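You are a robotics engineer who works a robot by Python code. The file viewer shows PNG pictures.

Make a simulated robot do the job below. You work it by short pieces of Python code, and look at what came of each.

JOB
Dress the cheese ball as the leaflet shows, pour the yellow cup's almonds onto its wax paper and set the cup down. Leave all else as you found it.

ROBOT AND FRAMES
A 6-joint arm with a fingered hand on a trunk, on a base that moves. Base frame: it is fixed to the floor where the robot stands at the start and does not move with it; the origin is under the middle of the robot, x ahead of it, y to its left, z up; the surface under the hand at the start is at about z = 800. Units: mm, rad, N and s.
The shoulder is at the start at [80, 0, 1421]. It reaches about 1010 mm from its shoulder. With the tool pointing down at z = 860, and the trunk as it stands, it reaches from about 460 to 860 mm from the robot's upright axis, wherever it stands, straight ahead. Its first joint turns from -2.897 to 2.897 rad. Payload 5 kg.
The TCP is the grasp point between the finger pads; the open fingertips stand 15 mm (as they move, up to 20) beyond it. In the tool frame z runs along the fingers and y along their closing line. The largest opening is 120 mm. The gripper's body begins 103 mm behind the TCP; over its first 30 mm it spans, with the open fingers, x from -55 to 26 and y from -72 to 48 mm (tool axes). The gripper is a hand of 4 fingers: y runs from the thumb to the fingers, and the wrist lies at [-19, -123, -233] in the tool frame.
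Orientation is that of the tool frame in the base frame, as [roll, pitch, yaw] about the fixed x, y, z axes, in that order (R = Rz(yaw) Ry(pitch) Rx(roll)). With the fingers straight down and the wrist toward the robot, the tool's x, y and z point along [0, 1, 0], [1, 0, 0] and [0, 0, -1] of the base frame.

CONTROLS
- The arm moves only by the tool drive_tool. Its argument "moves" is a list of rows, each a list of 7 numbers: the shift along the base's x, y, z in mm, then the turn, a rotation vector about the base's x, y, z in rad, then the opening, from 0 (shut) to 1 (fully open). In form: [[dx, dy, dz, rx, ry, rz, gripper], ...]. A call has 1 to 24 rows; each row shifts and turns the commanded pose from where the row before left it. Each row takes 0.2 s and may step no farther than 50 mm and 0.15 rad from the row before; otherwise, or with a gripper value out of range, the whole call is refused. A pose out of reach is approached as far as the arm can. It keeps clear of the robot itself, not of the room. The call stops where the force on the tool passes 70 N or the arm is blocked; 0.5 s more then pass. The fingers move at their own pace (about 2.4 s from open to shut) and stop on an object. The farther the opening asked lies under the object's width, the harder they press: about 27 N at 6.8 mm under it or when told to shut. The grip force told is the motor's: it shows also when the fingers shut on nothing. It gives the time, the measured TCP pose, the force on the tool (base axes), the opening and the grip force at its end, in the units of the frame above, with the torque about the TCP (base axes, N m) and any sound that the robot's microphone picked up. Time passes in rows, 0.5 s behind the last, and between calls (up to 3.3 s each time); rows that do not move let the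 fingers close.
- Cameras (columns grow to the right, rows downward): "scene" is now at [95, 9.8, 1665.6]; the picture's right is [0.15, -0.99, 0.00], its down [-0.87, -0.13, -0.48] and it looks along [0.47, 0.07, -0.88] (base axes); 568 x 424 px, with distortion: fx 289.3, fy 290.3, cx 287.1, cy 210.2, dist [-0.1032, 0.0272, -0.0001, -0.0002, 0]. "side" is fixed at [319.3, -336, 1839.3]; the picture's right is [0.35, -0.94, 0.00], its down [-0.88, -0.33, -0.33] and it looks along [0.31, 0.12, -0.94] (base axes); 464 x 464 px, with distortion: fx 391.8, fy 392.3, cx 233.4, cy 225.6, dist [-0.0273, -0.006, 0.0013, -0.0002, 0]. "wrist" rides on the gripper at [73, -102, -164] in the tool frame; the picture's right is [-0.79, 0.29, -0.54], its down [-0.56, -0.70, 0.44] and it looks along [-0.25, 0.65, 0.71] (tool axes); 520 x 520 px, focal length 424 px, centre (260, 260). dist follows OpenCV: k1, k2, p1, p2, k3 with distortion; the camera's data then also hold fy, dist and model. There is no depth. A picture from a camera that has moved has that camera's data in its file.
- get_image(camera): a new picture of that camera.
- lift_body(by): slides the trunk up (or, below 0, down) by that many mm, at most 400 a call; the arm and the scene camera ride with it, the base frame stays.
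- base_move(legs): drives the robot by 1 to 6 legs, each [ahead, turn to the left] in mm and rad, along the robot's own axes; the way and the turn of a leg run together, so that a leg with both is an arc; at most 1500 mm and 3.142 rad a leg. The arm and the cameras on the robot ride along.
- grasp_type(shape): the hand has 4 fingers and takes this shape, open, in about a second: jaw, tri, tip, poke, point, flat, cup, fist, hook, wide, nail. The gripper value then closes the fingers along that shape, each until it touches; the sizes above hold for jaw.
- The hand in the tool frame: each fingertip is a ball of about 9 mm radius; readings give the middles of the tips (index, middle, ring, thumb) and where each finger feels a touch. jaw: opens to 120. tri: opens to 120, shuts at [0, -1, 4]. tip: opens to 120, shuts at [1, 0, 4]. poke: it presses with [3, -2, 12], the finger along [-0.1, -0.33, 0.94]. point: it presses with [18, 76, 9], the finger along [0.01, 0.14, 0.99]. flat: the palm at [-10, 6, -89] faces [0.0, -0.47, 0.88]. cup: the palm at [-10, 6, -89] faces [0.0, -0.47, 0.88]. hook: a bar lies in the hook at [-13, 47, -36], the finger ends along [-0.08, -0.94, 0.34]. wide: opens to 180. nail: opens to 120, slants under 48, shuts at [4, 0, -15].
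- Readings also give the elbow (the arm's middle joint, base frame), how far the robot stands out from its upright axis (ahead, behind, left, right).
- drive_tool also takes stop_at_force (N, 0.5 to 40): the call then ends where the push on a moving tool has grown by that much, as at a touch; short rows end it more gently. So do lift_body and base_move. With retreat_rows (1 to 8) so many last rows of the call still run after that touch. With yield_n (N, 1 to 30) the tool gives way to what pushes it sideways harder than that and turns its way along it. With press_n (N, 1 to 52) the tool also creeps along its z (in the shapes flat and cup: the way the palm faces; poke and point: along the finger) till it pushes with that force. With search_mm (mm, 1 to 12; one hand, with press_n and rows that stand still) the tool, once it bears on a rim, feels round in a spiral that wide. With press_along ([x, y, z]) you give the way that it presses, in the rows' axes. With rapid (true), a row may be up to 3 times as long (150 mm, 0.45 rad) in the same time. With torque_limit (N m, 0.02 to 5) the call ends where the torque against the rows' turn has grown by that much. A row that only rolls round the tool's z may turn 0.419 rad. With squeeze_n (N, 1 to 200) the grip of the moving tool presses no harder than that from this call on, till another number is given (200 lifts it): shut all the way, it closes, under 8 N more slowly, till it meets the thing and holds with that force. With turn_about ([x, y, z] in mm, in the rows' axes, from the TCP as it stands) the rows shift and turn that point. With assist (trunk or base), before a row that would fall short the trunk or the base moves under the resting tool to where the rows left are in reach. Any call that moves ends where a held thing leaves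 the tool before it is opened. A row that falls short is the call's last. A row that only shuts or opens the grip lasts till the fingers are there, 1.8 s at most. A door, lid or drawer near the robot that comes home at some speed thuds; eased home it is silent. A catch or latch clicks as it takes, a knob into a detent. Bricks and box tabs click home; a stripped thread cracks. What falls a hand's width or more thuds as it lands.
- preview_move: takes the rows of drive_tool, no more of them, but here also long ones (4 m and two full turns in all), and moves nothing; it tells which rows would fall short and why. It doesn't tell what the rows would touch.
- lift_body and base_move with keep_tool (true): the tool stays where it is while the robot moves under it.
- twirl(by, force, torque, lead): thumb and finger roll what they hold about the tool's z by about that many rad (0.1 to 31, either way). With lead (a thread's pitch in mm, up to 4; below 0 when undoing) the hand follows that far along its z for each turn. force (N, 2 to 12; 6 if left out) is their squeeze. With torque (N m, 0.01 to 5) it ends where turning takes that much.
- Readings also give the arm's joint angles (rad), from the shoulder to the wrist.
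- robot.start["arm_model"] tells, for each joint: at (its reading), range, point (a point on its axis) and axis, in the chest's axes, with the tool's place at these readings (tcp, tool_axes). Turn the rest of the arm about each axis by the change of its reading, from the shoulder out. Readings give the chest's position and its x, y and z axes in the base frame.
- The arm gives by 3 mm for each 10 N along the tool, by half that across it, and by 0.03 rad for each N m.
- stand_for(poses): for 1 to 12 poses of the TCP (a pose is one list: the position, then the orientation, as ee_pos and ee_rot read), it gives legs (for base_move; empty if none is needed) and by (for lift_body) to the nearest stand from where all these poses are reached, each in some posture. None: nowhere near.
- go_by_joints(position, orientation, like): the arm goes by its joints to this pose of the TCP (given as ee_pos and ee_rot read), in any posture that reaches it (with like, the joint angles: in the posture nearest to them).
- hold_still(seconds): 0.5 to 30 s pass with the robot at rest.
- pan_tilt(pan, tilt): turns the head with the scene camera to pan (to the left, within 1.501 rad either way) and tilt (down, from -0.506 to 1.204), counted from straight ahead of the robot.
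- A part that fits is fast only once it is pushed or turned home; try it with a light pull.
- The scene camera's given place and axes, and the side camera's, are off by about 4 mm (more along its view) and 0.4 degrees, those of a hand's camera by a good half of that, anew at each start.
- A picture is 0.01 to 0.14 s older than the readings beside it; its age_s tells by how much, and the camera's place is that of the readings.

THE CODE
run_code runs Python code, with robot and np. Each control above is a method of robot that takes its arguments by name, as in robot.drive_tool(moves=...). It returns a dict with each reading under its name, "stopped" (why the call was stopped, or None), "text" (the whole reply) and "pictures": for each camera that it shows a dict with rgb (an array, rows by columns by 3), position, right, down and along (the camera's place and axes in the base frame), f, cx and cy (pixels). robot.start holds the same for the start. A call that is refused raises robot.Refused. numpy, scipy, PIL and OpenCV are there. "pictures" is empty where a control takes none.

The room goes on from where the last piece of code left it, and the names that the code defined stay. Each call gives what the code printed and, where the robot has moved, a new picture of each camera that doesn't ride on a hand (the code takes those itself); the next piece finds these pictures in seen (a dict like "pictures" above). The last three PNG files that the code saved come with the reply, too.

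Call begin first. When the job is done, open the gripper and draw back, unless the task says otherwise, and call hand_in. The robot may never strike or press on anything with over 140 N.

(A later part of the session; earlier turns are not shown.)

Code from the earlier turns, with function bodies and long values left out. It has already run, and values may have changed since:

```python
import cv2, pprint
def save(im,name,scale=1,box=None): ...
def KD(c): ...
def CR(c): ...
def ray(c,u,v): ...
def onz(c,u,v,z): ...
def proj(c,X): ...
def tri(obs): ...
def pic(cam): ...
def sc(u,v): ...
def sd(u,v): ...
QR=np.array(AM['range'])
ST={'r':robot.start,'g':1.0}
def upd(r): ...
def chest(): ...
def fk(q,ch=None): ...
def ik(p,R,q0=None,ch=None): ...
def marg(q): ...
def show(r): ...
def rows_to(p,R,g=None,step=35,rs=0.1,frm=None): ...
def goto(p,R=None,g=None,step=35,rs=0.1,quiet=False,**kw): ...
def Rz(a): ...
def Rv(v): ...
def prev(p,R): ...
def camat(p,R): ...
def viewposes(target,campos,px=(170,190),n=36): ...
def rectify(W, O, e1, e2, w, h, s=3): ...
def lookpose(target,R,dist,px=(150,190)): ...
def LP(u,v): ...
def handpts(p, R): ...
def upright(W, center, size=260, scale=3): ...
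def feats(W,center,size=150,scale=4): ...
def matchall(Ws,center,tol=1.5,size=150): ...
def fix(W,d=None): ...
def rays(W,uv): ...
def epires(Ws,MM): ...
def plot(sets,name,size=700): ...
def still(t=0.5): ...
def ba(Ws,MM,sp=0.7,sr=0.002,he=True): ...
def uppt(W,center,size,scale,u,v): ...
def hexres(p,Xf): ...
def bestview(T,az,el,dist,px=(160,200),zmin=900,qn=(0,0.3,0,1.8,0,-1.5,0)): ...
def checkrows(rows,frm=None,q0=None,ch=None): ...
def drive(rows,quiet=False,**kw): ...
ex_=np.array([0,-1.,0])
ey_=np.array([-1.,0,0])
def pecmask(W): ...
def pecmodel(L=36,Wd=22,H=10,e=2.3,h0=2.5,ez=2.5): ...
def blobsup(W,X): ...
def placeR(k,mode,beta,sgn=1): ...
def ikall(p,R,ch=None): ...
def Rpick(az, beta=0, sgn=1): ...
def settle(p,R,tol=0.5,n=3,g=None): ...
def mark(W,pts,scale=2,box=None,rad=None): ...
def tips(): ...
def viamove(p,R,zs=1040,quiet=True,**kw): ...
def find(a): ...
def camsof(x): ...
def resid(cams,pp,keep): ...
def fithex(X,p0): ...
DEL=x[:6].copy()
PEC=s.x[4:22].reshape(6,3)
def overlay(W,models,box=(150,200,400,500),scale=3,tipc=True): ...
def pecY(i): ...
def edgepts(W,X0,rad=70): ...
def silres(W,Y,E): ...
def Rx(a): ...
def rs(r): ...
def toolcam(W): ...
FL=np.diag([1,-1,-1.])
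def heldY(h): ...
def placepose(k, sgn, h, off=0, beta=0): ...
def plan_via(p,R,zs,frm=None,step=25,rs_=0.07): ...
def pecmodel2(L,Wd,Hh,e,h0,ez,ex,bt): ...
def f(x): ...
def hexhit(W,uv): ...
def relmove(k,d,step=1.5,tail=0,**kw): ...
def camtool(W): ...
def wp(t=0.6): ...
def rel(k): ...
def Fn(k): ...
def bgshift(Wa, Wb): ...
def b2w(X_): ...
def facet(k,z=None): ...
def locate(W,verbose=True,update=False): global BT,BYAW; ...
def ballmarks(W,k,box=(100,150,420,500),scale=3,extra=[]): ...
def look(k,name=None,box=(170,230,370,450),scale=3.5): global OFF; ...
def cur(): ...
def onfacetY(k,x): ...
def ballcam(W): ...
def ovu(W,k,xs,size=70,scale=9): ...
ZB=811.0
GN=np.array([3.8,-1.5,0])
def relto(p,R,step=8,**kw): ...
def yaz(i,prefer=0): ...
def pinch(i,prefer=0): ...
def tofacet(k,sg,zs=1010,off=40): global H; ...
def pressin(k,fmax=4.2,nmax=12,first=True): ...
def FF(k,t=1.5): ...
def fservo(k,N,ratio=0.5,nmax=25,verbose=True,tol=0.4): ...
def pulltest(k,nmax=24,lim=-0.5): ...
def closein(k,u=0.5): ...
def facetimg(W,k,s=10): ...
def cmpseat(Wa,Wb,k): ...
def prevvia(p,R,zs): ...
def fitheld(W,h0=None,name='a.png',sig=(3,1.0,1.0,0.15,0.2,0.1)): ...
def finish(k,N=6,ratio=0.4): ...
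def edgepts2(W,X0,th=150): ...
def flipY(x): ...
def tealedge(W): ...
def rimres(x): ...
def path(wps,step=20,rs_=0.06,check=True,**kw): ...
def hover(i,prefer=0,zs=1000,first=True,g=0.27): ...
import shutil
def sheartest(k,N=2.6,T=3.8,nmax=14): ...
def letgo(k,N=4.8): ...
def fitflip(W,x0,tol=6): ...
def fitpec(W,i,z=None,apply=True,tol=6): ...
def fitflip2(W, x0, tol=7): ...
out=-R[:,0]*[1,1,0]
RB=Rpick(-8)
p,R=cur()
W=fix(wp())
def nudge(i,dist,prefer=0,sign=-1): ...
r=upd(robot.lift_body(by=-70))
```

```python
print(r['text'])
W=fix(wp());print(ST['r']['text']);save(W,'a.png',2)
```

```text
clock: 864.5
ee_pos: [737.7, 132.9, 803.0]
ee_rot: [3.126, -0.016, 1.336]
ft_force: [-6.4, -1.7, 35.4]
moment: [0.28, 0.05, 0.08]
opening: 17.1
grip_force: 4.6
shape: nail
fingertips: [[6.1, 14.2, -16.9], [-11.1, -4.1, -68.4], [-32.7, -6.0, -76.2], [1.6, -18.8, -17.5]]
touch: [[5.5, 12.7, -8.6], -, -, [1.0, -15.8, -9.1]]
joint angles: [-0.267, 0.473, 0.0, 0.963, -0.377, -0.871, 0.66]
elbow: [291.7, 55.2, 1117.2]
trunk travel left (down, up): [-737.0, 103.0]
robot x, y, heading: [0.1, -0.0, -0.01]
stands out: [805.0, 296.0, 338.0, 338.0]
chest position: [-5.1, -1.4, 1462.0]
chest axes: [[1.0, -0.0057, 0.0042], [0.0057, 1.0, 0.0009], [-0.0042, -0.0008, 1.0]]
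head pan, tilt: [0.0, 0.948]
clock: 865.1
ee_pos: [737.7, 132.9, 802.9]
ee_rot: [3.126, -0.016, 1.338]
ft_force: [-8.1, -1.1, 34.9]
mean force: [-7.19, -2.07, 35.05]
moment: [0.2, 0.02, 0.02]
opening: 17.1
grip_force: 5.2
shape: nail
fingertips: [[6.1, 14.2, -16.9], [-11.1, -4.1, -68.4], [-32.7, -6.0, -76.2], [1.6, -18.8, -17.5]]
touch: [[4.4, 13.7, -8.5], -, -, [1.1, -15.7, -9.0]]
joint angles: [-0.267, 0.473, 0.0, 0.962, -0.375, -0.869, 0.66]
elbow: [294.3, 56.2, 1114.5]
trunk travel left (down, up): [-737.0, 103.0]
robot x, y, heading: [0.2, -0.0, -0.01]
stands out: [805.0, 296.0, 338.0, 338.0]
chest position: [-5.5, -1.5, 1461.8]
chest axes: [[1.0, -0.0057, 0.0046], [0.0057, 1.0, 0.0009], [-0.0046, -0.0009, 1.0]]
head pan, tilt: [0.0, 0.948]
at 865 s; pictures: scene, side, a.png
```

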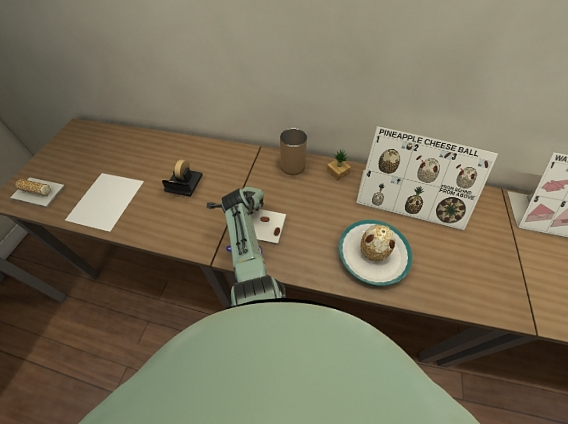

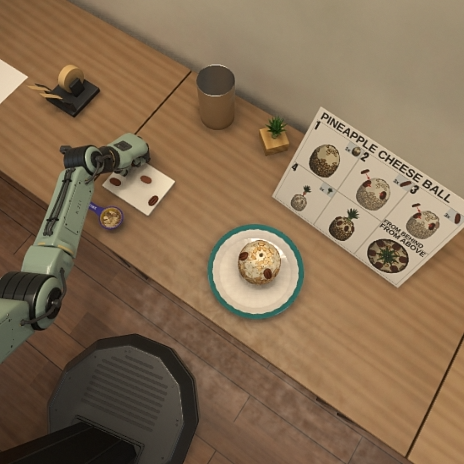

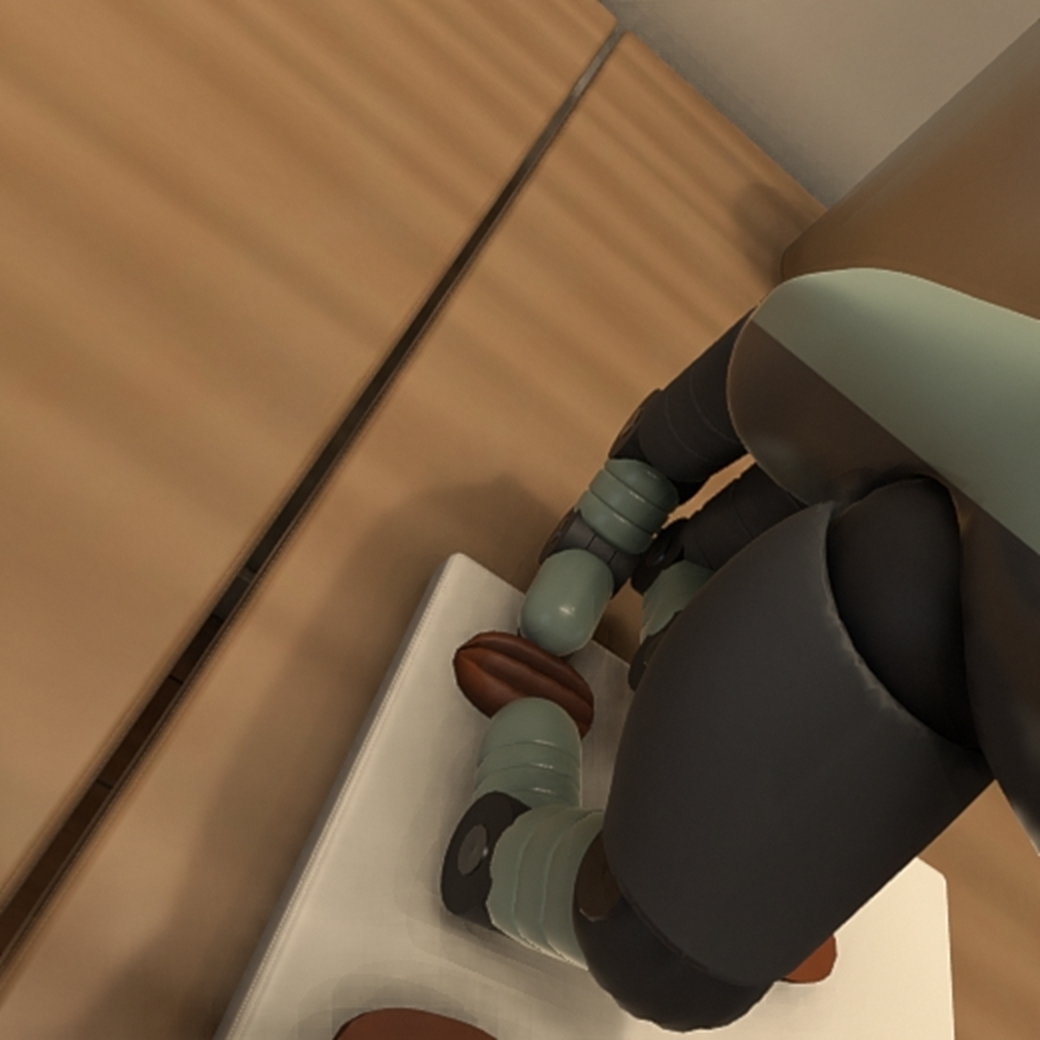

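```python
r=robot.lift_body(by=60)
print(r['text'])
import inspect
```

```text
clock: 866.5
ee_pos: [733.6, 131.6, 841.8]
ee_rot: [-3.137, 0.0, 1.336]
ft_force: [-0.4, -0.6, 0.2]
moment: [0.02, -0.01, 0.0]
opening: 11.0
grip_force: 5.6
shape: nail
fingertips: [[4.3, 14.0, -14.2], [-11.1, -4.1, -68.4], [-32.7, -6.0, -76.2], [3.5, -18.1, -16.2]]
touch: [[-0.8, 7.2, -7.2], -, -, [-1.5, -11.0, -7.0]]
joint angles: [-0.269, 0.476, 0.0, 0.918, -0.389, -0.852, 0.674]
elbow: [293.1, 60.1, 1171.0]
trunk travel left (down, up): [-797.0, 43.0]
robot x, y, heading: [0.2, -0.0, -0.01]
stands out: [800.0, 296.0, 338.0, 338.0]
chest position: [0.3, 0.7, 1517.5]
chest axes: [[1.0, -0.0057, -0.0002], [0.0057, 1.0, -0.0001], [0.0002, 0.0001, 1.0]]
head pan, tilt: [0.0, 0.948]
at 866 s; pictures: scene, side
```

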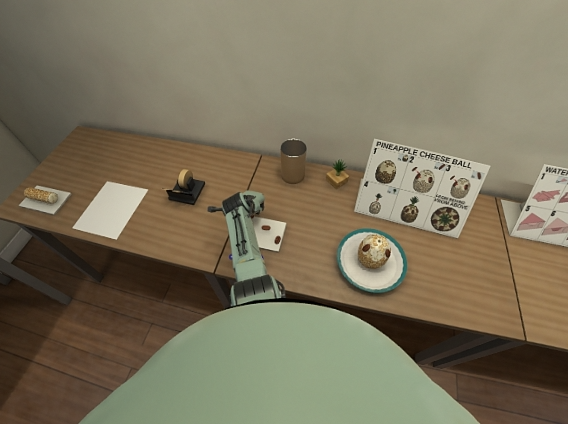

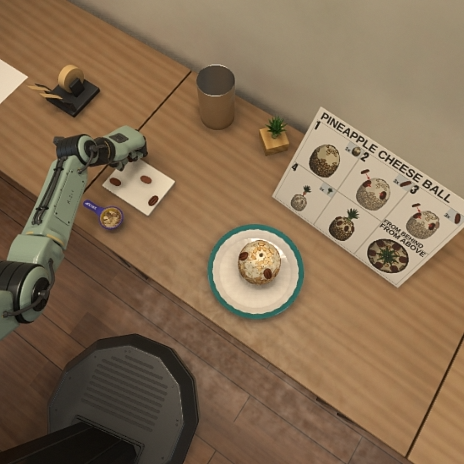

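```python
upd(r)
W=wp()
save(W['rgb'],'w.png',2)
import types
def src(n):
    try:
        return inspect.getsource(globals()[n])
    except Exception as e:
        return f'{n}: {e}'
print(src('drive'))
print(ST.keys())
print({k:v for k,v in ST.items() if k not in('W','r')})
```

```text
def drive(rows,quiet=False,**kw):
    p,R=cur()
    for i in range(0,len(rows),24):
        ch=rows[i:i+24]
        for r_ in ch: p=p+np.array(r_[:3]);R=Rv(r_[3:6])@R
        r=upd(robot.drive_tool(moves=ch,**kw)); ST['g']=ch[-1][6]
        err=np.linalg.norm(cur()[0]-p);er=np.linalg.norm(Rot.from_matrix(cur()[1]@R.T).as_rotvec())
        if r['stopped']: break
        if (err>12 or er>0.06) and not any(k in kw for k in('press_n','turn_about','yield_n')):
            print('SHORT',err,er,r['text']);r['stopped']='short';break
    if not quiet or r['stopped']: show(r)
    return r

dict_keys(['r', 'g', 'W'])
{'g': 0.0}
at 867 s; pictures: scene, side, w.png
```

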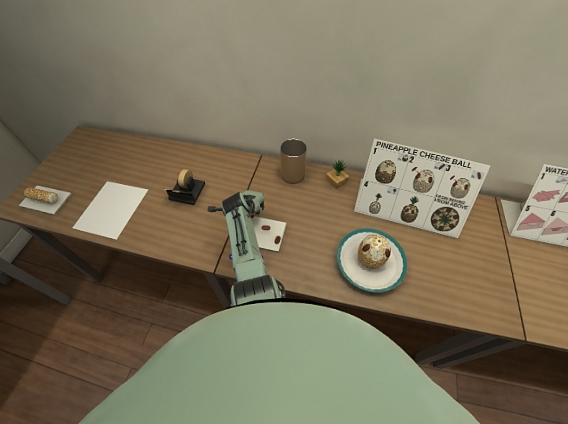

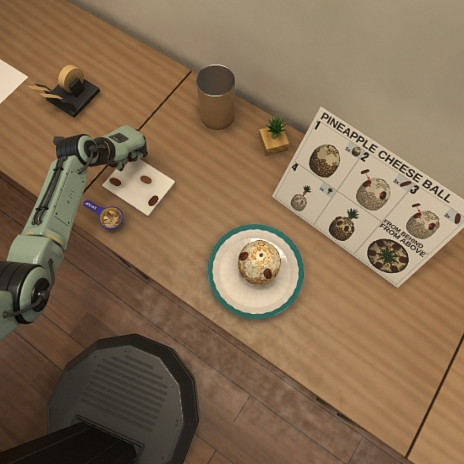

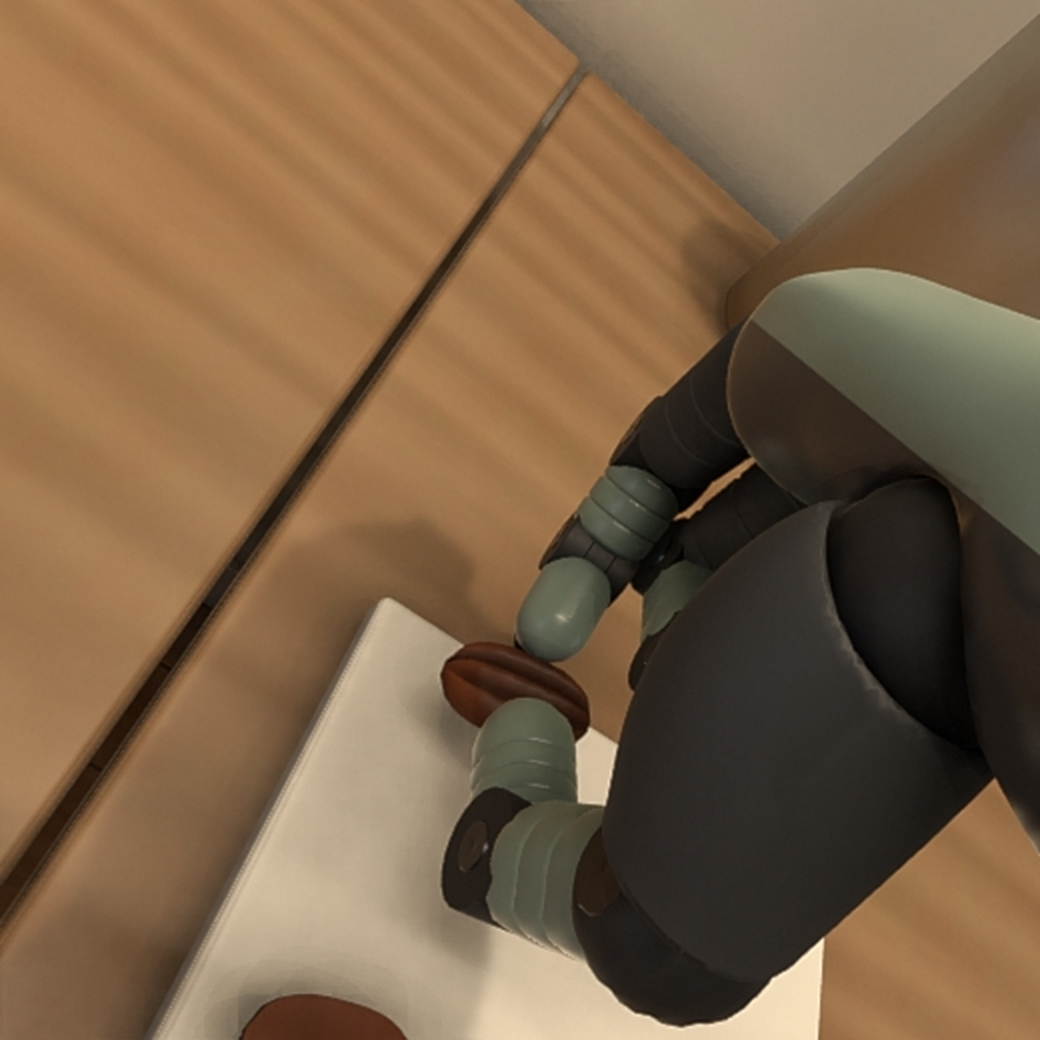

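```python
import time
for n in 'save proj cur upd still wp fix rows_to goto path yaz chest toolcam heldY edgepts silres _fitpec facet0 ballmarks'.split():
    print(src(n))
print(FL,GN,DEL if 'DEL' in globals() else None,QR)
W=fix(wp());h=fitheld(W)
```

```text
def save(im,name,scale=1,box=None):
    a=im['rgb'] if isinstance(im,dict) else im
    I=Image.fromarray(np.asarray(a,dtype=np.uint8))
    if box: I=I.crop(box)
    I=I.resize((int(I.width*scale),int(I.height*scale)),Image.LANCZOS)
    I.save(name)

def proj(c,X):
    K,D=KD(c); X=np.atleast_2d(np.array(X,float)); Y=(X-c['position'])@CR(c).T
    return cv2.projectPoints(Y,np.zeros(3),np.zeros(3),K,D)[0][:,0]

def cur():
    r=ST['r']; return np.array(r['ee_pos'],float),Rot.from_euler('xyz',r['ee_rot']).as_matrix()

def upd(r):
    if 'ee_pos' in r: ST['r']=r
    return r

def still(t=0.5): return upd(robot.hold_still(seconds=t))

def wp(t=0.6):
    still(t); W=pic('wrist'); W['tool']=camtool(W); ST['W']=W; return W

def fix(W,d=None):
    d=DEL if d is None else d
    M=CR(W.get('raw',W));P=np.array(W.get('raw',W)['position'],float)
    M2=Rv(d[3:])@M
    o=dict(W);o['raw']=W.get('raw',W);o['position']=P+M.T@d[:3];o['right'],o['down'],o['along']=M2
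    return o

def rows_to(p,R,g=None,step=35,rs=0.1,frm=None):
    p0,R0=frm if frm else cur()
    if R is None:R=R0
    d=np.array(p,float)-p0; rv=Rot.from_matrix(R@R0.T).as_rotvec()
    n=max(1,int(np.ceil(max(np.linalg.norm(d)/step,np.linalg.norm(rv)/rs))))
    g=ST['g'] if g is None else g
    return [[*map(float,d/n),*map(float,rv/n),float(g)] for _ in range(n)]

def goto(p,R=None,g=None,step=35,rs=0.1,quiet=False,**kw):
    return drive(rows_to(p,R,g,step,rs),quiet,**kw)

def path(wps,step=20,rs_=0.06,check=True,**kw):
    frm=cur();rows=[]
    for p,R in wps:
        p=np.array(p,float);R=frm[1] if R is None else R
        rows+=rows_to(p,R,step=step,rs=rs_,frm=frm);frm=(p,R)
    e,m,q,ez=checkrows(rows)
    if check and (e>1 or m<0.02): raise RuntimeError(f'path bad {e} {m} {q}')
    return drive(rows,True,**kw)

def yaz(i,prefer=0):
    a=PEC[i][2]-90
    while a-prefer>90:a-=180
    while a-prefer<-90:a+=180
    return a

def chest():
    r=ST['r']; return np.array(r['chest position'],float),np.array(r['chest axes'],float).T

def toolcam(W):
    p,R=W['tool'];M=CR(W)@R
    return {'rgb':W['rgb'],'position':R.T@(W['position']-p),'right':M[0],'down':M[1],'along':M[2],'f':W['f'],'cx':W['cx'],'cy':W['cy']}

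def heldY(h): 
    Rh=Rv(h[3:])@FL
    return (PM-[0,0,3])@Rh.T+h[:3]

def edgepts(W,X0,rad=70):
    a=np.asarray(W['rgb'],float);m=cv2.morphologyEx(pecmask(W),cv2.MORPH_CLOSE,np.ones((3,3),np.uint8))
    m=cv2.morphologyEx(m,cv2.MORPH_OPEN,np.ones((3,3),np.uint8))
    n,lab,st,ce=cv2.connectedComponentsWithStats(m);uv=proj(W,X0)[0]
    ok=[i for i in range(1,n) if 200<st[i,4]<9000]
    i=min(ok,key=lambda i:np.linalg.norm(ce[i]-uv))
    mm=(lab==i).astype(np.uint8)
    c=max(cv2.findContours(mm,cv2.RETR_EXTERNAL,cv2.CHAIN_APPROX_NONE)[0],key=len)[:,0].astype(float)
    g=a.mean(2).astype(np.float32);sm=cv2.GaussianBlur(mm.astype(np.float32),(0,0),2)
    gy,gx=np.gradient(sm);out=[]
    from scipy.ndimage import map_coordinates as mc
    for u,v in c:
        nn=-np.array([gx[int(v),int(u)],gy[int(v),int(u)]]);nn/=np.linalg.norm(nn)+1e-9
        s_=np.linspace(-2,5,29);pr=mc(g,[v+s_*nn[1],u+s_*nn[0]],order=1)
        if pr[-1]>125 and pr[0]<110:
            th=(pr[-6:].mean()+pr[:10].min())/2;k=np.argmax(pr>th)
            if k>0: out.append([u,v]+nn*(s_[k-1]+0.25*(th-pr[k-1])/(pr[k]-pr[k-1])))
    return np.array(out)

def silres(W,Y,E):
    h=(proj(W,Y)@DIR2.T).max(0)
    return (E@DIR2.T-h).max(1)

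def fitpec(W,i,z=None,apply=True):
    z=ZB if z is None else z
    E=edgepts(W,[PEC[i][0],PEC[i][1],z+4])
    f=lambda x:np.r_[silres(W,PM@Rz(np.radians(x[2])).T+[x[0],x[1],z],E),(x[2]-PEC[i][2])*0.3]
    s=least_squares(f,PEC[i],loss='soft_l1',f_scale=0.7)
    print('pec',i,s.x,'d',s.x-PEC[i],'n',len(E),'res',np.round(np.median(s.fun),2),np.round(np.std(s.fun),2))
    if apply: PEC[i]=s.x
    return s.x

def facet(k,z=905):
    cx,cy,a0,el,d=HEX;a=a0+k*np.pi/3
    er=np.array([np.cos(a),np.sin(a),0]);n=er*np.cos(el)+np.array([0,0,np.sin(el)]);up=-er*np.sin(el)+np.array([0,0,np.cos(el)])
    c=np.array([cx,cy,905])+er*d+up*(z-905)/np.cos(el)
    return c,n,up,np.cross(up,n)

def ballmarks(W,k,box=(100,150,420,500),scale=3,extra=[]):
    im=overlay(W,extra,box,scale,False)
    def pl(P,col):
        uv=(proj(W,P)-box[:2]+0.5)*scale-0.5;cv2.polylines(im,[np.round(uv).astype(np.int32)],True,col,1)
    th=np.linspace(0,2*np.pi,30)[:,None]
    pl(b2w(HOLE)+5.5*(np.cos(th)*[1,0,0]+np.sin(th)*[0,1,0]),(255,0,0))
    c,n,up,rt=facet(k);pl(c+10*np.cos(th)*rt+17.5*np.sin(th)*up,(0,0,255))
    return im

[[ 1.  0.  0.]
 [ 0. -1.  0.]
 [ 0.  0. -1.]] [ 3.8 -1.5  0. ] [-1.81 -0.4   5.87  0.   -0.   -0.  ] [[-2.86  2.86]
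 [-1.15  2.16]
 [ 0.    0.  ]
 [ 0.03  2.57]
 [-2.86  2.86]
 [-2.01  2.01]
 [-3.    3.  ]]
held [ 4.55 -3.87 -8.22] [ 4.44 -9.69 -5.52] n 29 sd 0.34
at 868 s; pictures: scene, side, a.png
```

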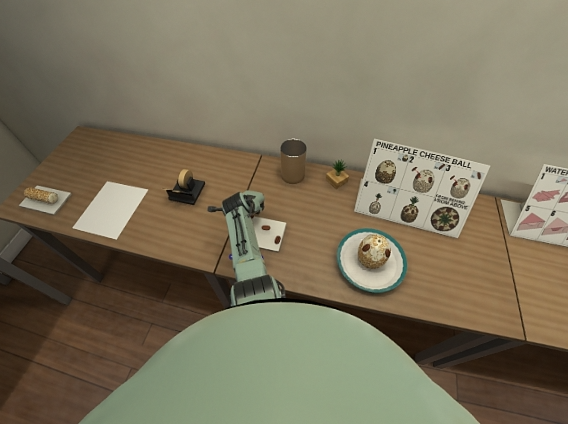

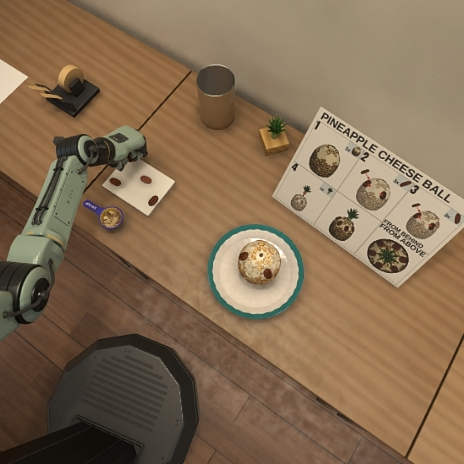

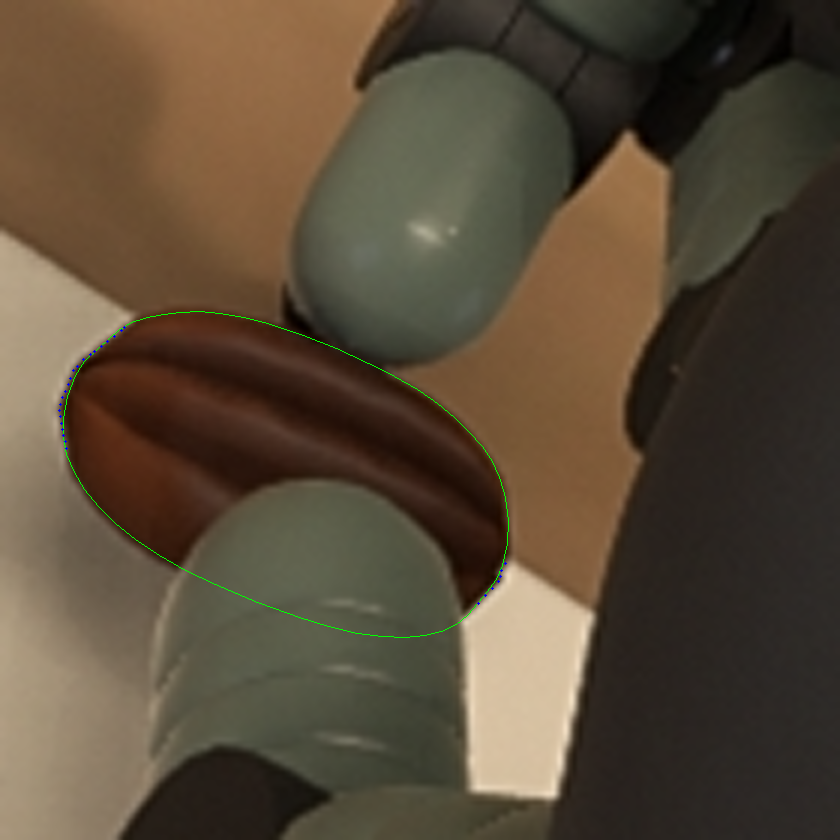

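```python
LEAF=np.array([782,-279,817.]);LTL=np.array([925,-327,1072.]);LBR=np.array([640,-669,817.])
def leafd(P):
    e1=LBR-LEAF;e2=LTL-LEAF;out=[]
    for p in np.atleast_2d(P):
        a=np.clip((p-LEAF)@e1/(e1@e1),0,1);b=np.clip((p-LEAF)@e2/(e2@e2),0,1)
        out.append(np.linalg.norm(p-LEAF-a*e1-b*e2))
    return np.array(out)
def Rlen(k,s=-1):
    c,n,up,rt=facet(k);y=s*up;z=-n;return np.array([np.cross(y,z),y,z]).T
cp,cR=chest()
for k in (0,2,3,4):
    c,n,up,rt=facet(k);R=Rlen(k);p=c+n*(-4.8+0)
    print('facet',k,c,'leaf dist',leafd(handpts(p,R)).round())
    for dz in (0,-100,-200):
        for off in (0,40):
            qs=ikall(p+n*off,R,(cp+[0,0,dz],cR))
            print('  dz',dz,'off',off,[(np.round(q,2).tolist(),round(marg(q),2)) for q in qs])
```

```text
facet 0 [ 531.84 -303.95  905.5 ] leaf dist [245. 236. 294. 286. 337. 306. 386. 471. 395.]
  dz 0 off 0 [([0.65, 0.07, 0.0, 1.64, 0.15, -1.35, 2.75], 0.25)]
  dz 0 off 40 [([0.68, -0.0, 0.0, 1.79, 0.16, -1.42, 2.73], 0.28)]
  dz -100 off 0 [([0.65, 0.12, 0.0, 1.89, 0.15, -1.63, 2.79], 0.21)]
  dz -100 off 40 [([0.68, 0.06, 0.0, 2.02, 0.16, -1.71, 2.77], 0.23)]
  dz -200 off 0 [([0.65, 0.23, 0.0, 2.07, 0.16, -1.92, 2.84], 0.09)]
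  dz -200 off 40 [([0.68, 0.19, 0.0, 2.19, 0.18, -2.01, 2.83], 0.0)]
facet 2 [ 580.28 -352.88  905.5 ] leaf dist [169. 208. 138. 220. 170. 185. 203. 245. 178.]
  dz 0 off 0 []
  dz 0 off 40 []
  dz -100 off 0 []
  dz -100 off 40 []
  dz -200 off 0 [([0.75, 1.03, 0.0, 0.6, 0.23, -1.97, 0.61], 0.04)]
  dz -200 off 40 []
facet 3 [ 608.53 -324.92  905.5 ] leaf dist [149. 200.  98. 202. 125. 116. 153. 166. 188.]
  dz 0 off 0 []
  dz 0 off 40 []
  dz -100 off 0 []
  dz -100 off 40 []
  dz -200 off 0 []
  dz -200 off 40 []
facet 4 [ 598.43 -286.47  905.5 ] leaf dist [176. 210. 151. 226. 185. 138. 220. 242. 304.]
  dz 0 off 0 []
  dz 0 off 40 []
  dz -100 off 0 [([0.31, 0.81, 0.0, 0.76, -0.36, -1.75, -1.13], 0.26), ([0.31, 0.81, 0.0, 0.76, 2.78, 1.75, 2.01], 0.08)]
  dz -100 off 40 [([0.26, 0.88, 0.0, 0.68, -0.35, -1.76, -1.08], 0.25), ([0.26, 0.88, 0.0, 0.68, 2.79, 1.76, 2.06], 0.07)]
  dz -200 off 0 []
  dz -200 off 40 []
at 868 s; pictures: none, as the robot has not moved
```

```python
def chat(bx,by,hd,z): return (np.array([bx,by,z]),Rz(hd))
for k in (2,3,4):
    c,n,up,rt=facet(k);R=Rlen(k);p=c+n*(-4.8)
    print('facet',k)
    for bx,by,hd in [(60,-12,-0.2),(100,-20,-0.2),(140,-28,-0.2),(60,-100,-0.3),(100,-150,-0.3),(60,-250,-0.2),(0,-300,-0.2)]:
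        out=[]
        for z in (1520,1460,1400,1340):
            ms=[]
            for off in (0,40):
                best=-1
                for q0 in ([0.5,0.6,0,0.8,0,-1.7,0],):
                    q,e=ik(p+n*off,R,q0,chat(bx,by,hd,z))
                    if e<1: best=max(best,marg(q))
                ms.append(best)
            out.append(round(min(ms),2))
        print('  ',(bx,by,hd),out,'edge dist',round(460-(bx*0.98-by*0.198)))
```

```text
facet 2
   (60, -12, -0.2) [-1, 0.2, -1, -1] edge dist 399
   (100, -20, -0.2) [0.29, 0.07, -1, -1] edge dist 358
   (140, -28, -0.2) [0.17, -1, -1, -1] edge dist 317
   (60, -100, -0.3) [0.22, 0.03, -1, -1] edge dist 381
   (100, -150, -0.3) [0.07, -1, -1, -1] edge dist 332
   (60, -250, -0.2) [0.09, -1, -1, -1] edge dist 352
   (0, -300, -0.2) [0.19, 0.02, -1, -1] edge dist 401
facet 3
   (60, -12, -0.2) [-1, -1, -1, -1] edge dist 399
   (100, -20, -0.2) [-1, -1, -1, -1] edge dist 358
   (140, -28, -0.2) [0.26, 0.03, -1, -1] edge dist 317
   (60, -100, -0.3) [-1, -1, -1, -1] edge dist 381
   (100, -150, -0.3) [0.16, -1, -1, -1] edge dist 332
   (60, -250, -0.2) [0.2, -1, -1, -1] edge dist 352
   (0, -300, -0.2) [-1, -1, -1, -1] edge dist 401
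facet 4
   (60, -12, -0.2) [0.34, 0.15, -1, -1] edge dist 399
   (100, -20, -0.2) [0.23, 0.07, -1, -1] edge dist 358
   (140, -28, -0.2) [0.16, 0.0, -1, -1] edge dist 317
   (60, -100, -0.3) [0.25, 0.07, -1, -1] edge dist 381
   (100, -150, -0.3) [0.13, -1, -1, -1] edge dist 332
   (60, -250, -0.2) [0.19, 0.0, -1, -1] edge dist 352
   (0, -300, -0.2) [-1, 0.17, -1, -1] edge dist 401
at 868 s; pictures: none, as the robot has not moved
```

```python
R=Rpick(-60);tgt=np.array([728,128,ZB+14.])-R@np.array([4.5,-3.5,0])
for az in (-50,-60,-70):
    print(az,ik(tgt,Rpick(az)))
r=path([([728,128,860],R),(tgt,R)],step=15,rs_=0.07);rs(r)
W=fix(wp());print(W['tool'][0]);save(W['rgb'],'w.png',1.5)
```

```text
-50 (array([-0.36,  0.72,  0.  ,  0.42, -0.73, -1.02,  1.58]), np.float64(2.4190904649310835e-13))
-60 (array([-0.37,  0.82,  0.  ,  0.21, -0.75, -1.03,  1.81]), np.float64(8.268348941441824))
-70 (array([-0.37,  0.83,  0.  ,  0.21, -0.71, -1.1 ,  1.93]), np.float64(19.731920994493656))
Traceback (most recent call last):
  File "code106", line 4, in <module>
    r=path([([728,128,860],R),(tgt,R)],step=15,rs_=0.07);rs(r)
  File "code82", line 8, in path
    if check and (e>1 or m<0.02): raise RuntimeError(f'path bad {e} {m} {q}')
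                                  ^^^^^^^^^^^^^^^^^^^^^^^^^^^^^^^^^^^^^^^^^^^
RuntimeError: path bad 8.268348937834446 0.17334175654790476 [-0.37  0.82  0.    0.21 -0.75 -1.03  1.81]
at 868 s; pictures: none, as the robot has not moved
```

```python
r=path([([715,128,980],None)],step=25);rs(r)
assert cur()[0][2]>965
r=upd(robot.lift_body(by=-90));rs(r);print(chest()[0])
R=Rpick(-60);tgt=np.array([728,128,ZB+14.])-R@np.array([4.5,-3.5,0])
r=path([([728,128,860],R),(tgt,R)],step=15,rs_=0.07);rs(r)
W=fix(wp());print(W['tool'][0]);save(W['rgb'],'w.png',1.5)
```

```text
pos [713.3, 129.8, 979.2] F [-0.1, 0.1, 0.2] None open 11.3 gf 4.7 tips [5.3, 13.3, -15.3] [2.6, -18.4, -16.6] touch [[-1.3, 7.5, -7.5], None, None, [-1.9, -12.1, -6.2]] None 
  pos [714.7, 128.9, 891.7] F [-0.4, -0.1, 0.4] None open 10.1 gf 5.4 tips [5.1, 12.5, -13.5] [2.3, -19.4, -15.3] touch [[-0.7, 7.7, -6.2], None, None, [2.0, -11.9, -7.7]] None 
[   0.3   -0.9 1427.9]
  pos [725.3, 122.4, 821.6] F [0.3, -0.5, -0.7] None open 10.1 gf 5.5 tips [5.1, 12.5, -13.5] [2.3, -19.4, -15.3] touch [[-0.3, 7.6, -5.9], None, None, [2.1, -10.9, -6.8]] None 
[725.63 122.1  821.82]
at 875 s; pictures: scene, side, w.png
```

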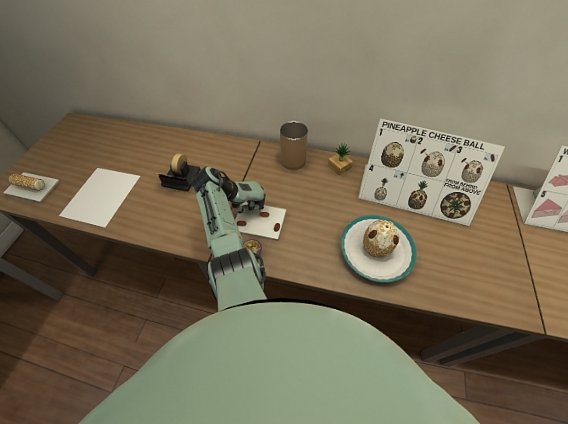

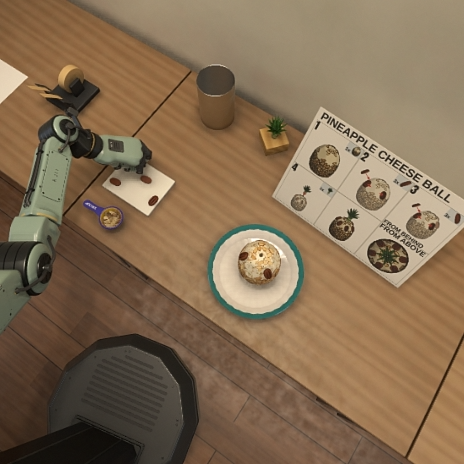

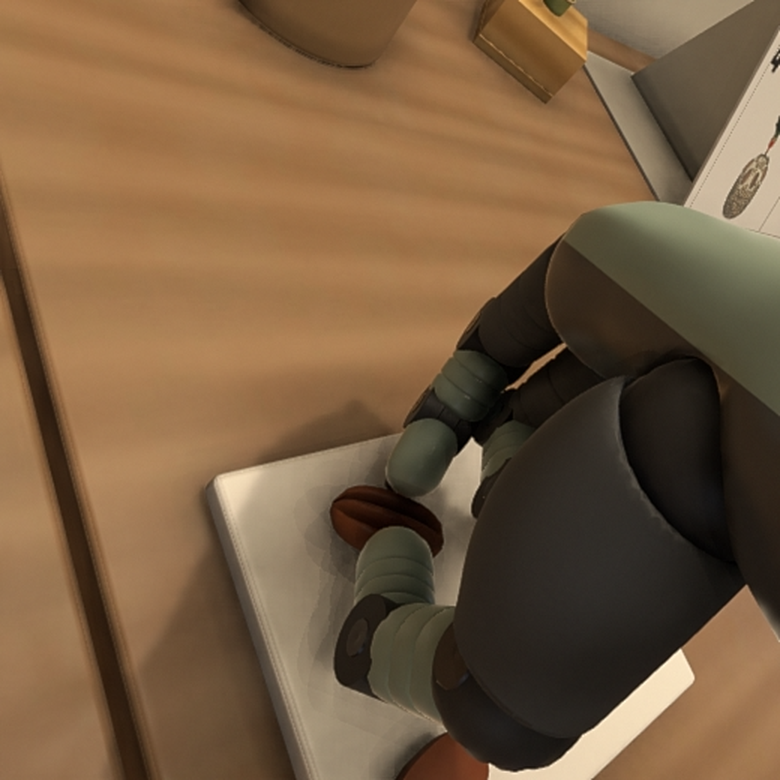

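```python
r=drive([[-0.5,-0.4,-2,0,0,0,0.0]]*10,True,stop_at_force=1.5);rs(r)
r=drive([[0,0,0,0,0,0,0.22]],True);rs(r)
r=drive([[0,0,5,0,0,0,0.22]]*4,True)
W=fix(wp());p,R=W['tool'];print(p)
g_=p+R@np.array([4.5,-3.5,0]);PEC[0]=[g_[0],g_[1],27]
fitpec(W,0,tol=8);save(overlay(W,[pecY(0)],(150,200,400,490),3,False),'b.png')
```

```text
pos [721.6, 120.2, 808.8] rot [-3.14, -0.003, 0.525] F [-0.2, -1.0, 0.4] M [0.02, -0.01, 0.02] open 11.7 gf 4.9 q [-0.374, 0.628, 0.0, 0.817, -0.649, -1.375, 1.524] stop stopped in row 10: the force on the tool changed by as much as was asked; the commanded pose now lies on the row's line, as far along as the tool got
    {'touch': [[-1.2, 5.4, -8.3], None, None, [-2.0, -12.3, -7.6]], "joints allow a turn about the tool's z of": [0.175, -2.443], 'stopped in row 10': "the force on the tool changed by as much as was asked; the commanded pose now lies on the row's line, as far along as the tool got"}
  pos [721.6, 120.2, 808.8] F [-0.2, -1.0, 0.4] None open 11.7 gf 4.9 tips [5.0, 12.4, -14.8] [2.3, -19.4, -15.3] touch [[-1.2, 5.4, -8.3], None, None, [-2.0, -12.3, -7.6]] None stopped in row 10: the force on the tool
  pos [721.7, 120.2, 808.8] F [-0.2, 0.3, 0.0] [0.06, 0.0, -0.16] open 27.6 gf 0.1 tips [4.0, 23.1, -15.3] [3.5, -23.5, -16.4] touch None None 
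[719.81 118.54 828.89]
pec 0 [721.04 124.2   26.92] d [-0.92  0.38 -0.08] n 11 res -0.03 0.14
at 880 s; pictures: scene, side, b.png
```

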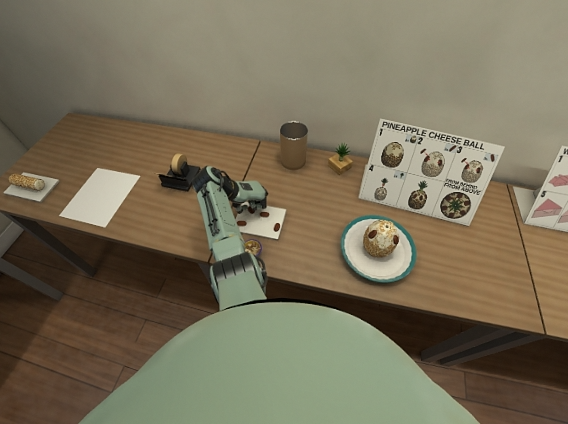

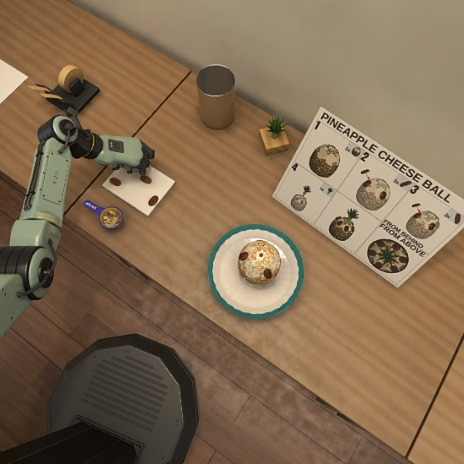

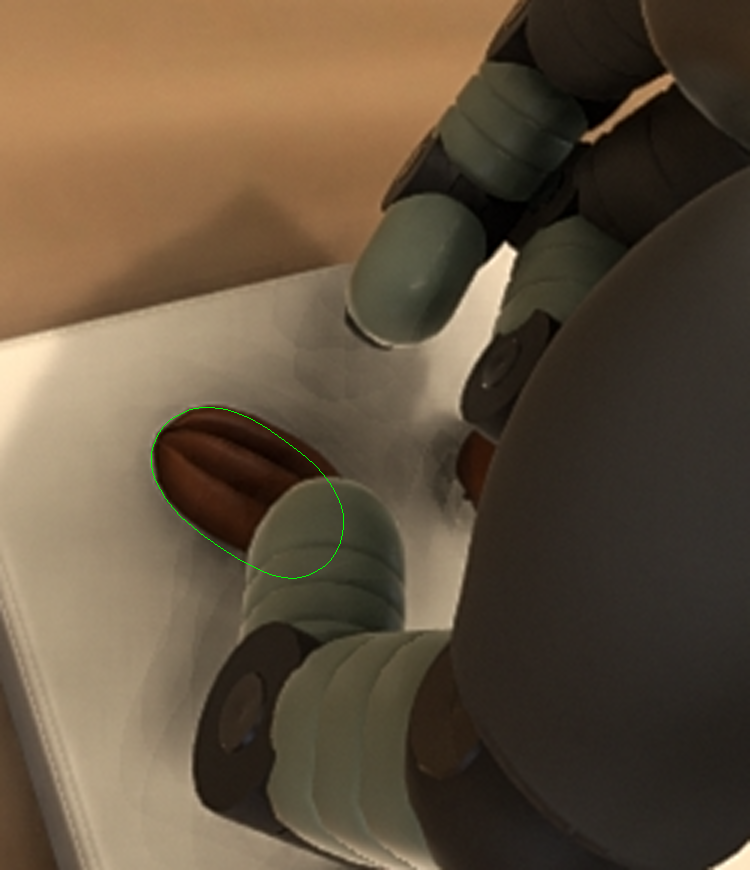

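```python
def edgepts(W,X0,rad=70):
    a=np.asarray(W['rgb'],float);m=cv2.morphologyEx(pecmask(W),cv2.MORPH_CLOSE,np.ones((3,3),np.uint8))
    m=cv2.morphologyEx(m,cv2.MORPH_OPEN,np.ones((3,3),np.uint8))
    n,lab,st,ce=cv2.connectedComponentsWithStats(m);uv=proj(W,X0)[0]
    ok=[i for i in range(1,n) if 200<st[i,4]<9000]
    i=min(ok,key=lambda i:np.linalg.norm(ce[i]-uv))
    mm=(lab==i).astype(np.uint8)
    c=max(cv2.findContours(mm,cv2.RETR_EXTERNAL,cv2.CHAIN_APPROX_NONE)[0],key=len)[:,0].astype(float)
    g=a.mean(2).astype(np.float32);sm=cv2.GaussianBlur(mm.astype(np.float32),(0,0),2)
    gy,gx=np.gradient(sm);out=[]
    from scipy.ndimage import map_coordinates as mc
    for u,v in c:
        nn=-np.array([gx[int(v),int(u)],gy[int(v),int(u)]]);nn/=np.linalg.norm(nn)+1e-9
        s_=np.linspace(-2,5,29);pr=mc(g,[v+s_*nn[1],u+s_*nn[0]],order=1)
        o=a[int(np.clip(round(v+4*nn[1]),0,a.shape[0]-1)),int(np.clip(round(u+4*nn[0]),0,a.shape[1]-1))]
        if pr[-1]>85 and pr[-1]>pr[:10].min()+40 and o[0]-o[1]>7:
            th=(pr[-6:].mean()+pr[:10].min())/2;k=np.argmax(pr>th)
            if k>0: out.append([u,v]+nn*(s_[k-1]+0.25*(th-pr[k-1])/(pr[k]-pr[k-1])))
    return np.array(out)
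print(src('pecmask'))
fitpec(ST['W'] if 'raw' in ST['W'] else fix(ST['W']),0,tol=8)
drive([[0,0,15,0,0,0,0.36]],True)
a,b,t=PEC[0];R=Rpick(t)
r=path([(np.array([a,b,ZB+30])-R@GN,R)],step=15,rs_=0.08);rs(r)
W=fix(wp());fitpec(W,0,tol=8);save(overlay(W,[pecY(0)],(150,200,400,490),3,False),'b.png');rs(ST['r'])
```

```text
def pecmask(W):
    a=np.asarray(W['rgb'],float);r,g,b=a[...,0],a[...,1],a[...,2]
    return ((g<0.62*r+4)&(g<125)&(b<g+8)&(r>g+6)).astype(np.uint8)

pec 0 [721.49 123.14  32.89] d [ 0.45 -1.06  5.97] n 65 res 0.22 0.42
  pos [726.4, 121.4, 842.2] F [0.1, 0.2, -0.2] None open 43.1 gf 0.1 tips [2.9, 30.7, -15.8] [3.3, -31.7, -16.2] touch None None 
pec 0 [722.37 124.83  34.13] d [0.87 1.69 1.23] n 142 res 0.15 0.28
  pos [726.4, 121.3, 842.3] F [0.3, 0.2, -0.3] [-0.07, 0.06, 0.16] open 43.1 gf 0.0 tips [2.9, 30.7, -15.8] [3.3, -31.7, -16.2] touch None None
at 886 s; pictures: scene, side, b.png
```

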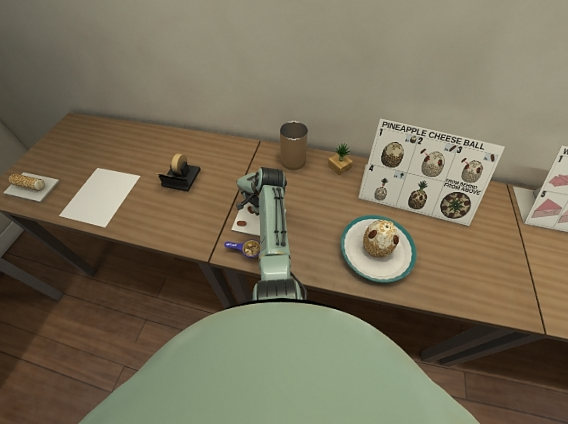

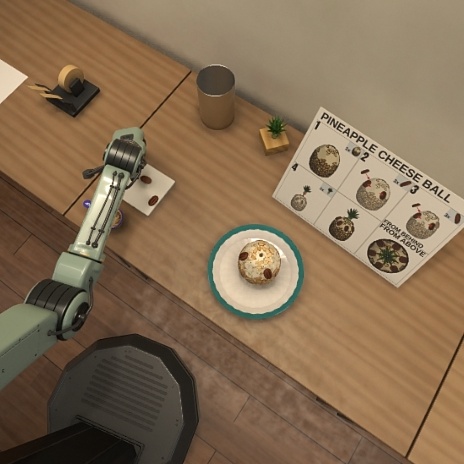

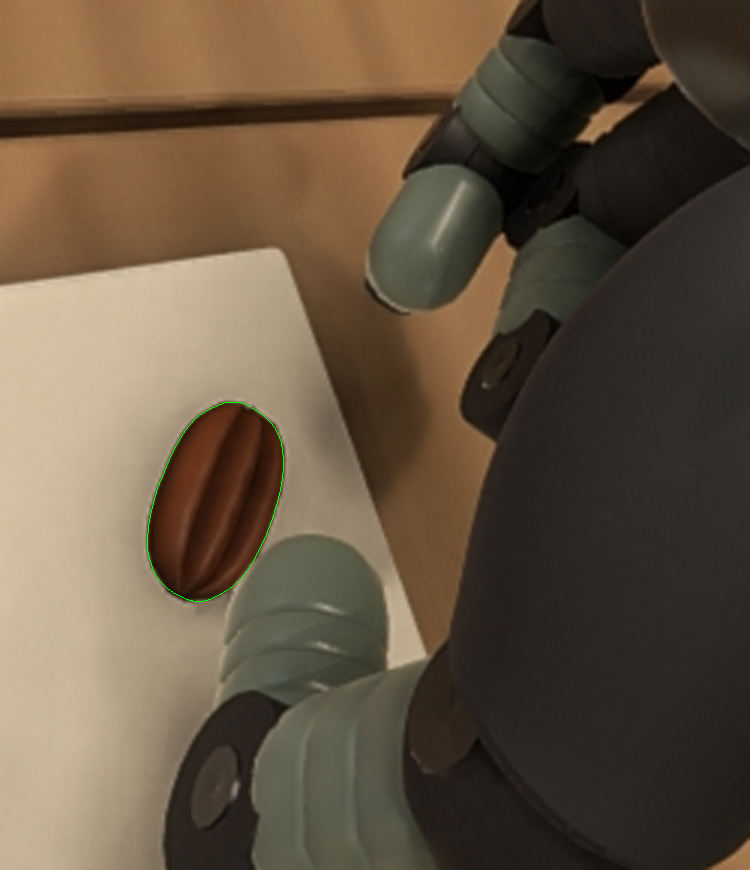

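```python
GL=np.array([3.3,-1.0,0])
def laz(i,prefer=0):
    a=PEC[i][2]
    while a-prefer>90:a-=180
    while a-prefer<-90:a+=180
    return a
def nearL(i,prefer=0):
    a,b,t=PEC[i];R=Rpick(laz(i,prefer))
    relto(np.array([a,b,ZB+8])-R@GL,R)
    W=fix(wp());fitpec(W,i);im=overlay(W,[pecY(i)],(180,230,380,470),3,False)
    p,R=W['tool'];print('pecan in tool',R.T@(np.array([*PEC[i][:2],ZB])-p),'tips',ST['r']['fingertips'][0],ST['r']['fingertips'][3])
    save(im,'a.png')
def pinchL(i,prefer=0,sq=5):
    a,b,t=PEC[i];R=Rpick(laz(i,prefer))
    relto(np.array([a,b,ZB+0.5])-R@GL,R,step=4)
    r=drive([[0,0,0,0,0,0,ST['g']]]*8,True,press_n=3);rs(r)
    W0=fix(wp(0.5))
    r=drive([[0,0,0,0,0,0,0.0]]*4,True,squeeze_n=sq,press_n=3);rs(r)
    W1=fix(wp(0.5))
    r=drive([[0,0,8,0,0,0,0.0]]*2,True);rs(r)
    W2=fix(wp());rs(ST['r'])
    save(np.hstack([overlay(W_,[],(210,240,370,430),3.2,False) for W_ in (W0,W1,W2)]),'b.png')
nearL(0);pinchL(0)
```

```text
pec 0 [723.6  123.66  34.37] d [ 1.24 -1.16  0.25] n 130 res 0.23 0.24
pecan in tool [ 3.39 -0.23  7.43] tips [2.9, 30.7, -15.8] [3.3, -31.7, -16.2]
  pos [725.7, 122.1, 806.2] F [0.7, -0.6, 2.7] [0.22, 0.01, 1.01] open 43.1 gf 0.0 tips [2.3, 30.3, -16.1] [3.3, -31.7, -16.2] touch [[8.2, 25.8, -5.9], None, None, None] None 
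  pos [725.5, 122.3, 804.8] F [-0.8, -1.0, 3.2] [-0.15, 0.07, 2.46] open 29.5 gf 5.0 tips [4.3, 22.7, -16.5] [3.1, -24.5, -16.8] touch [[4.5, 17.3, -11.6], None, None, [1.8, -18.0, -8.9]] None 
  pos [724.5, 121.8, 820.7] F [-0.2, 0.3, -0.5] None open 29.1 gf 5.1 tips [4.6, 22.4, -14.3] [3.1, -24.5, -16.8] touch [[3.2, 16.8, -8.0], None, None, [2.1, -18.4, -7.8]] None 
  pos [724.8, 121.9, 820.6] F [-0.3, -0.4, 0.2] [-0.04, -0.08, 0.38] open 29.1 gf 5.0 tips [4.6, 22.4, -14.3] [3.1, -24.5, -16.8] touch [[3.4, 16.6, -7.9], None, None, [2.2, -17.7, -7.6]] None
at 895 s; pictures: scene, side, a.png, b.png
```

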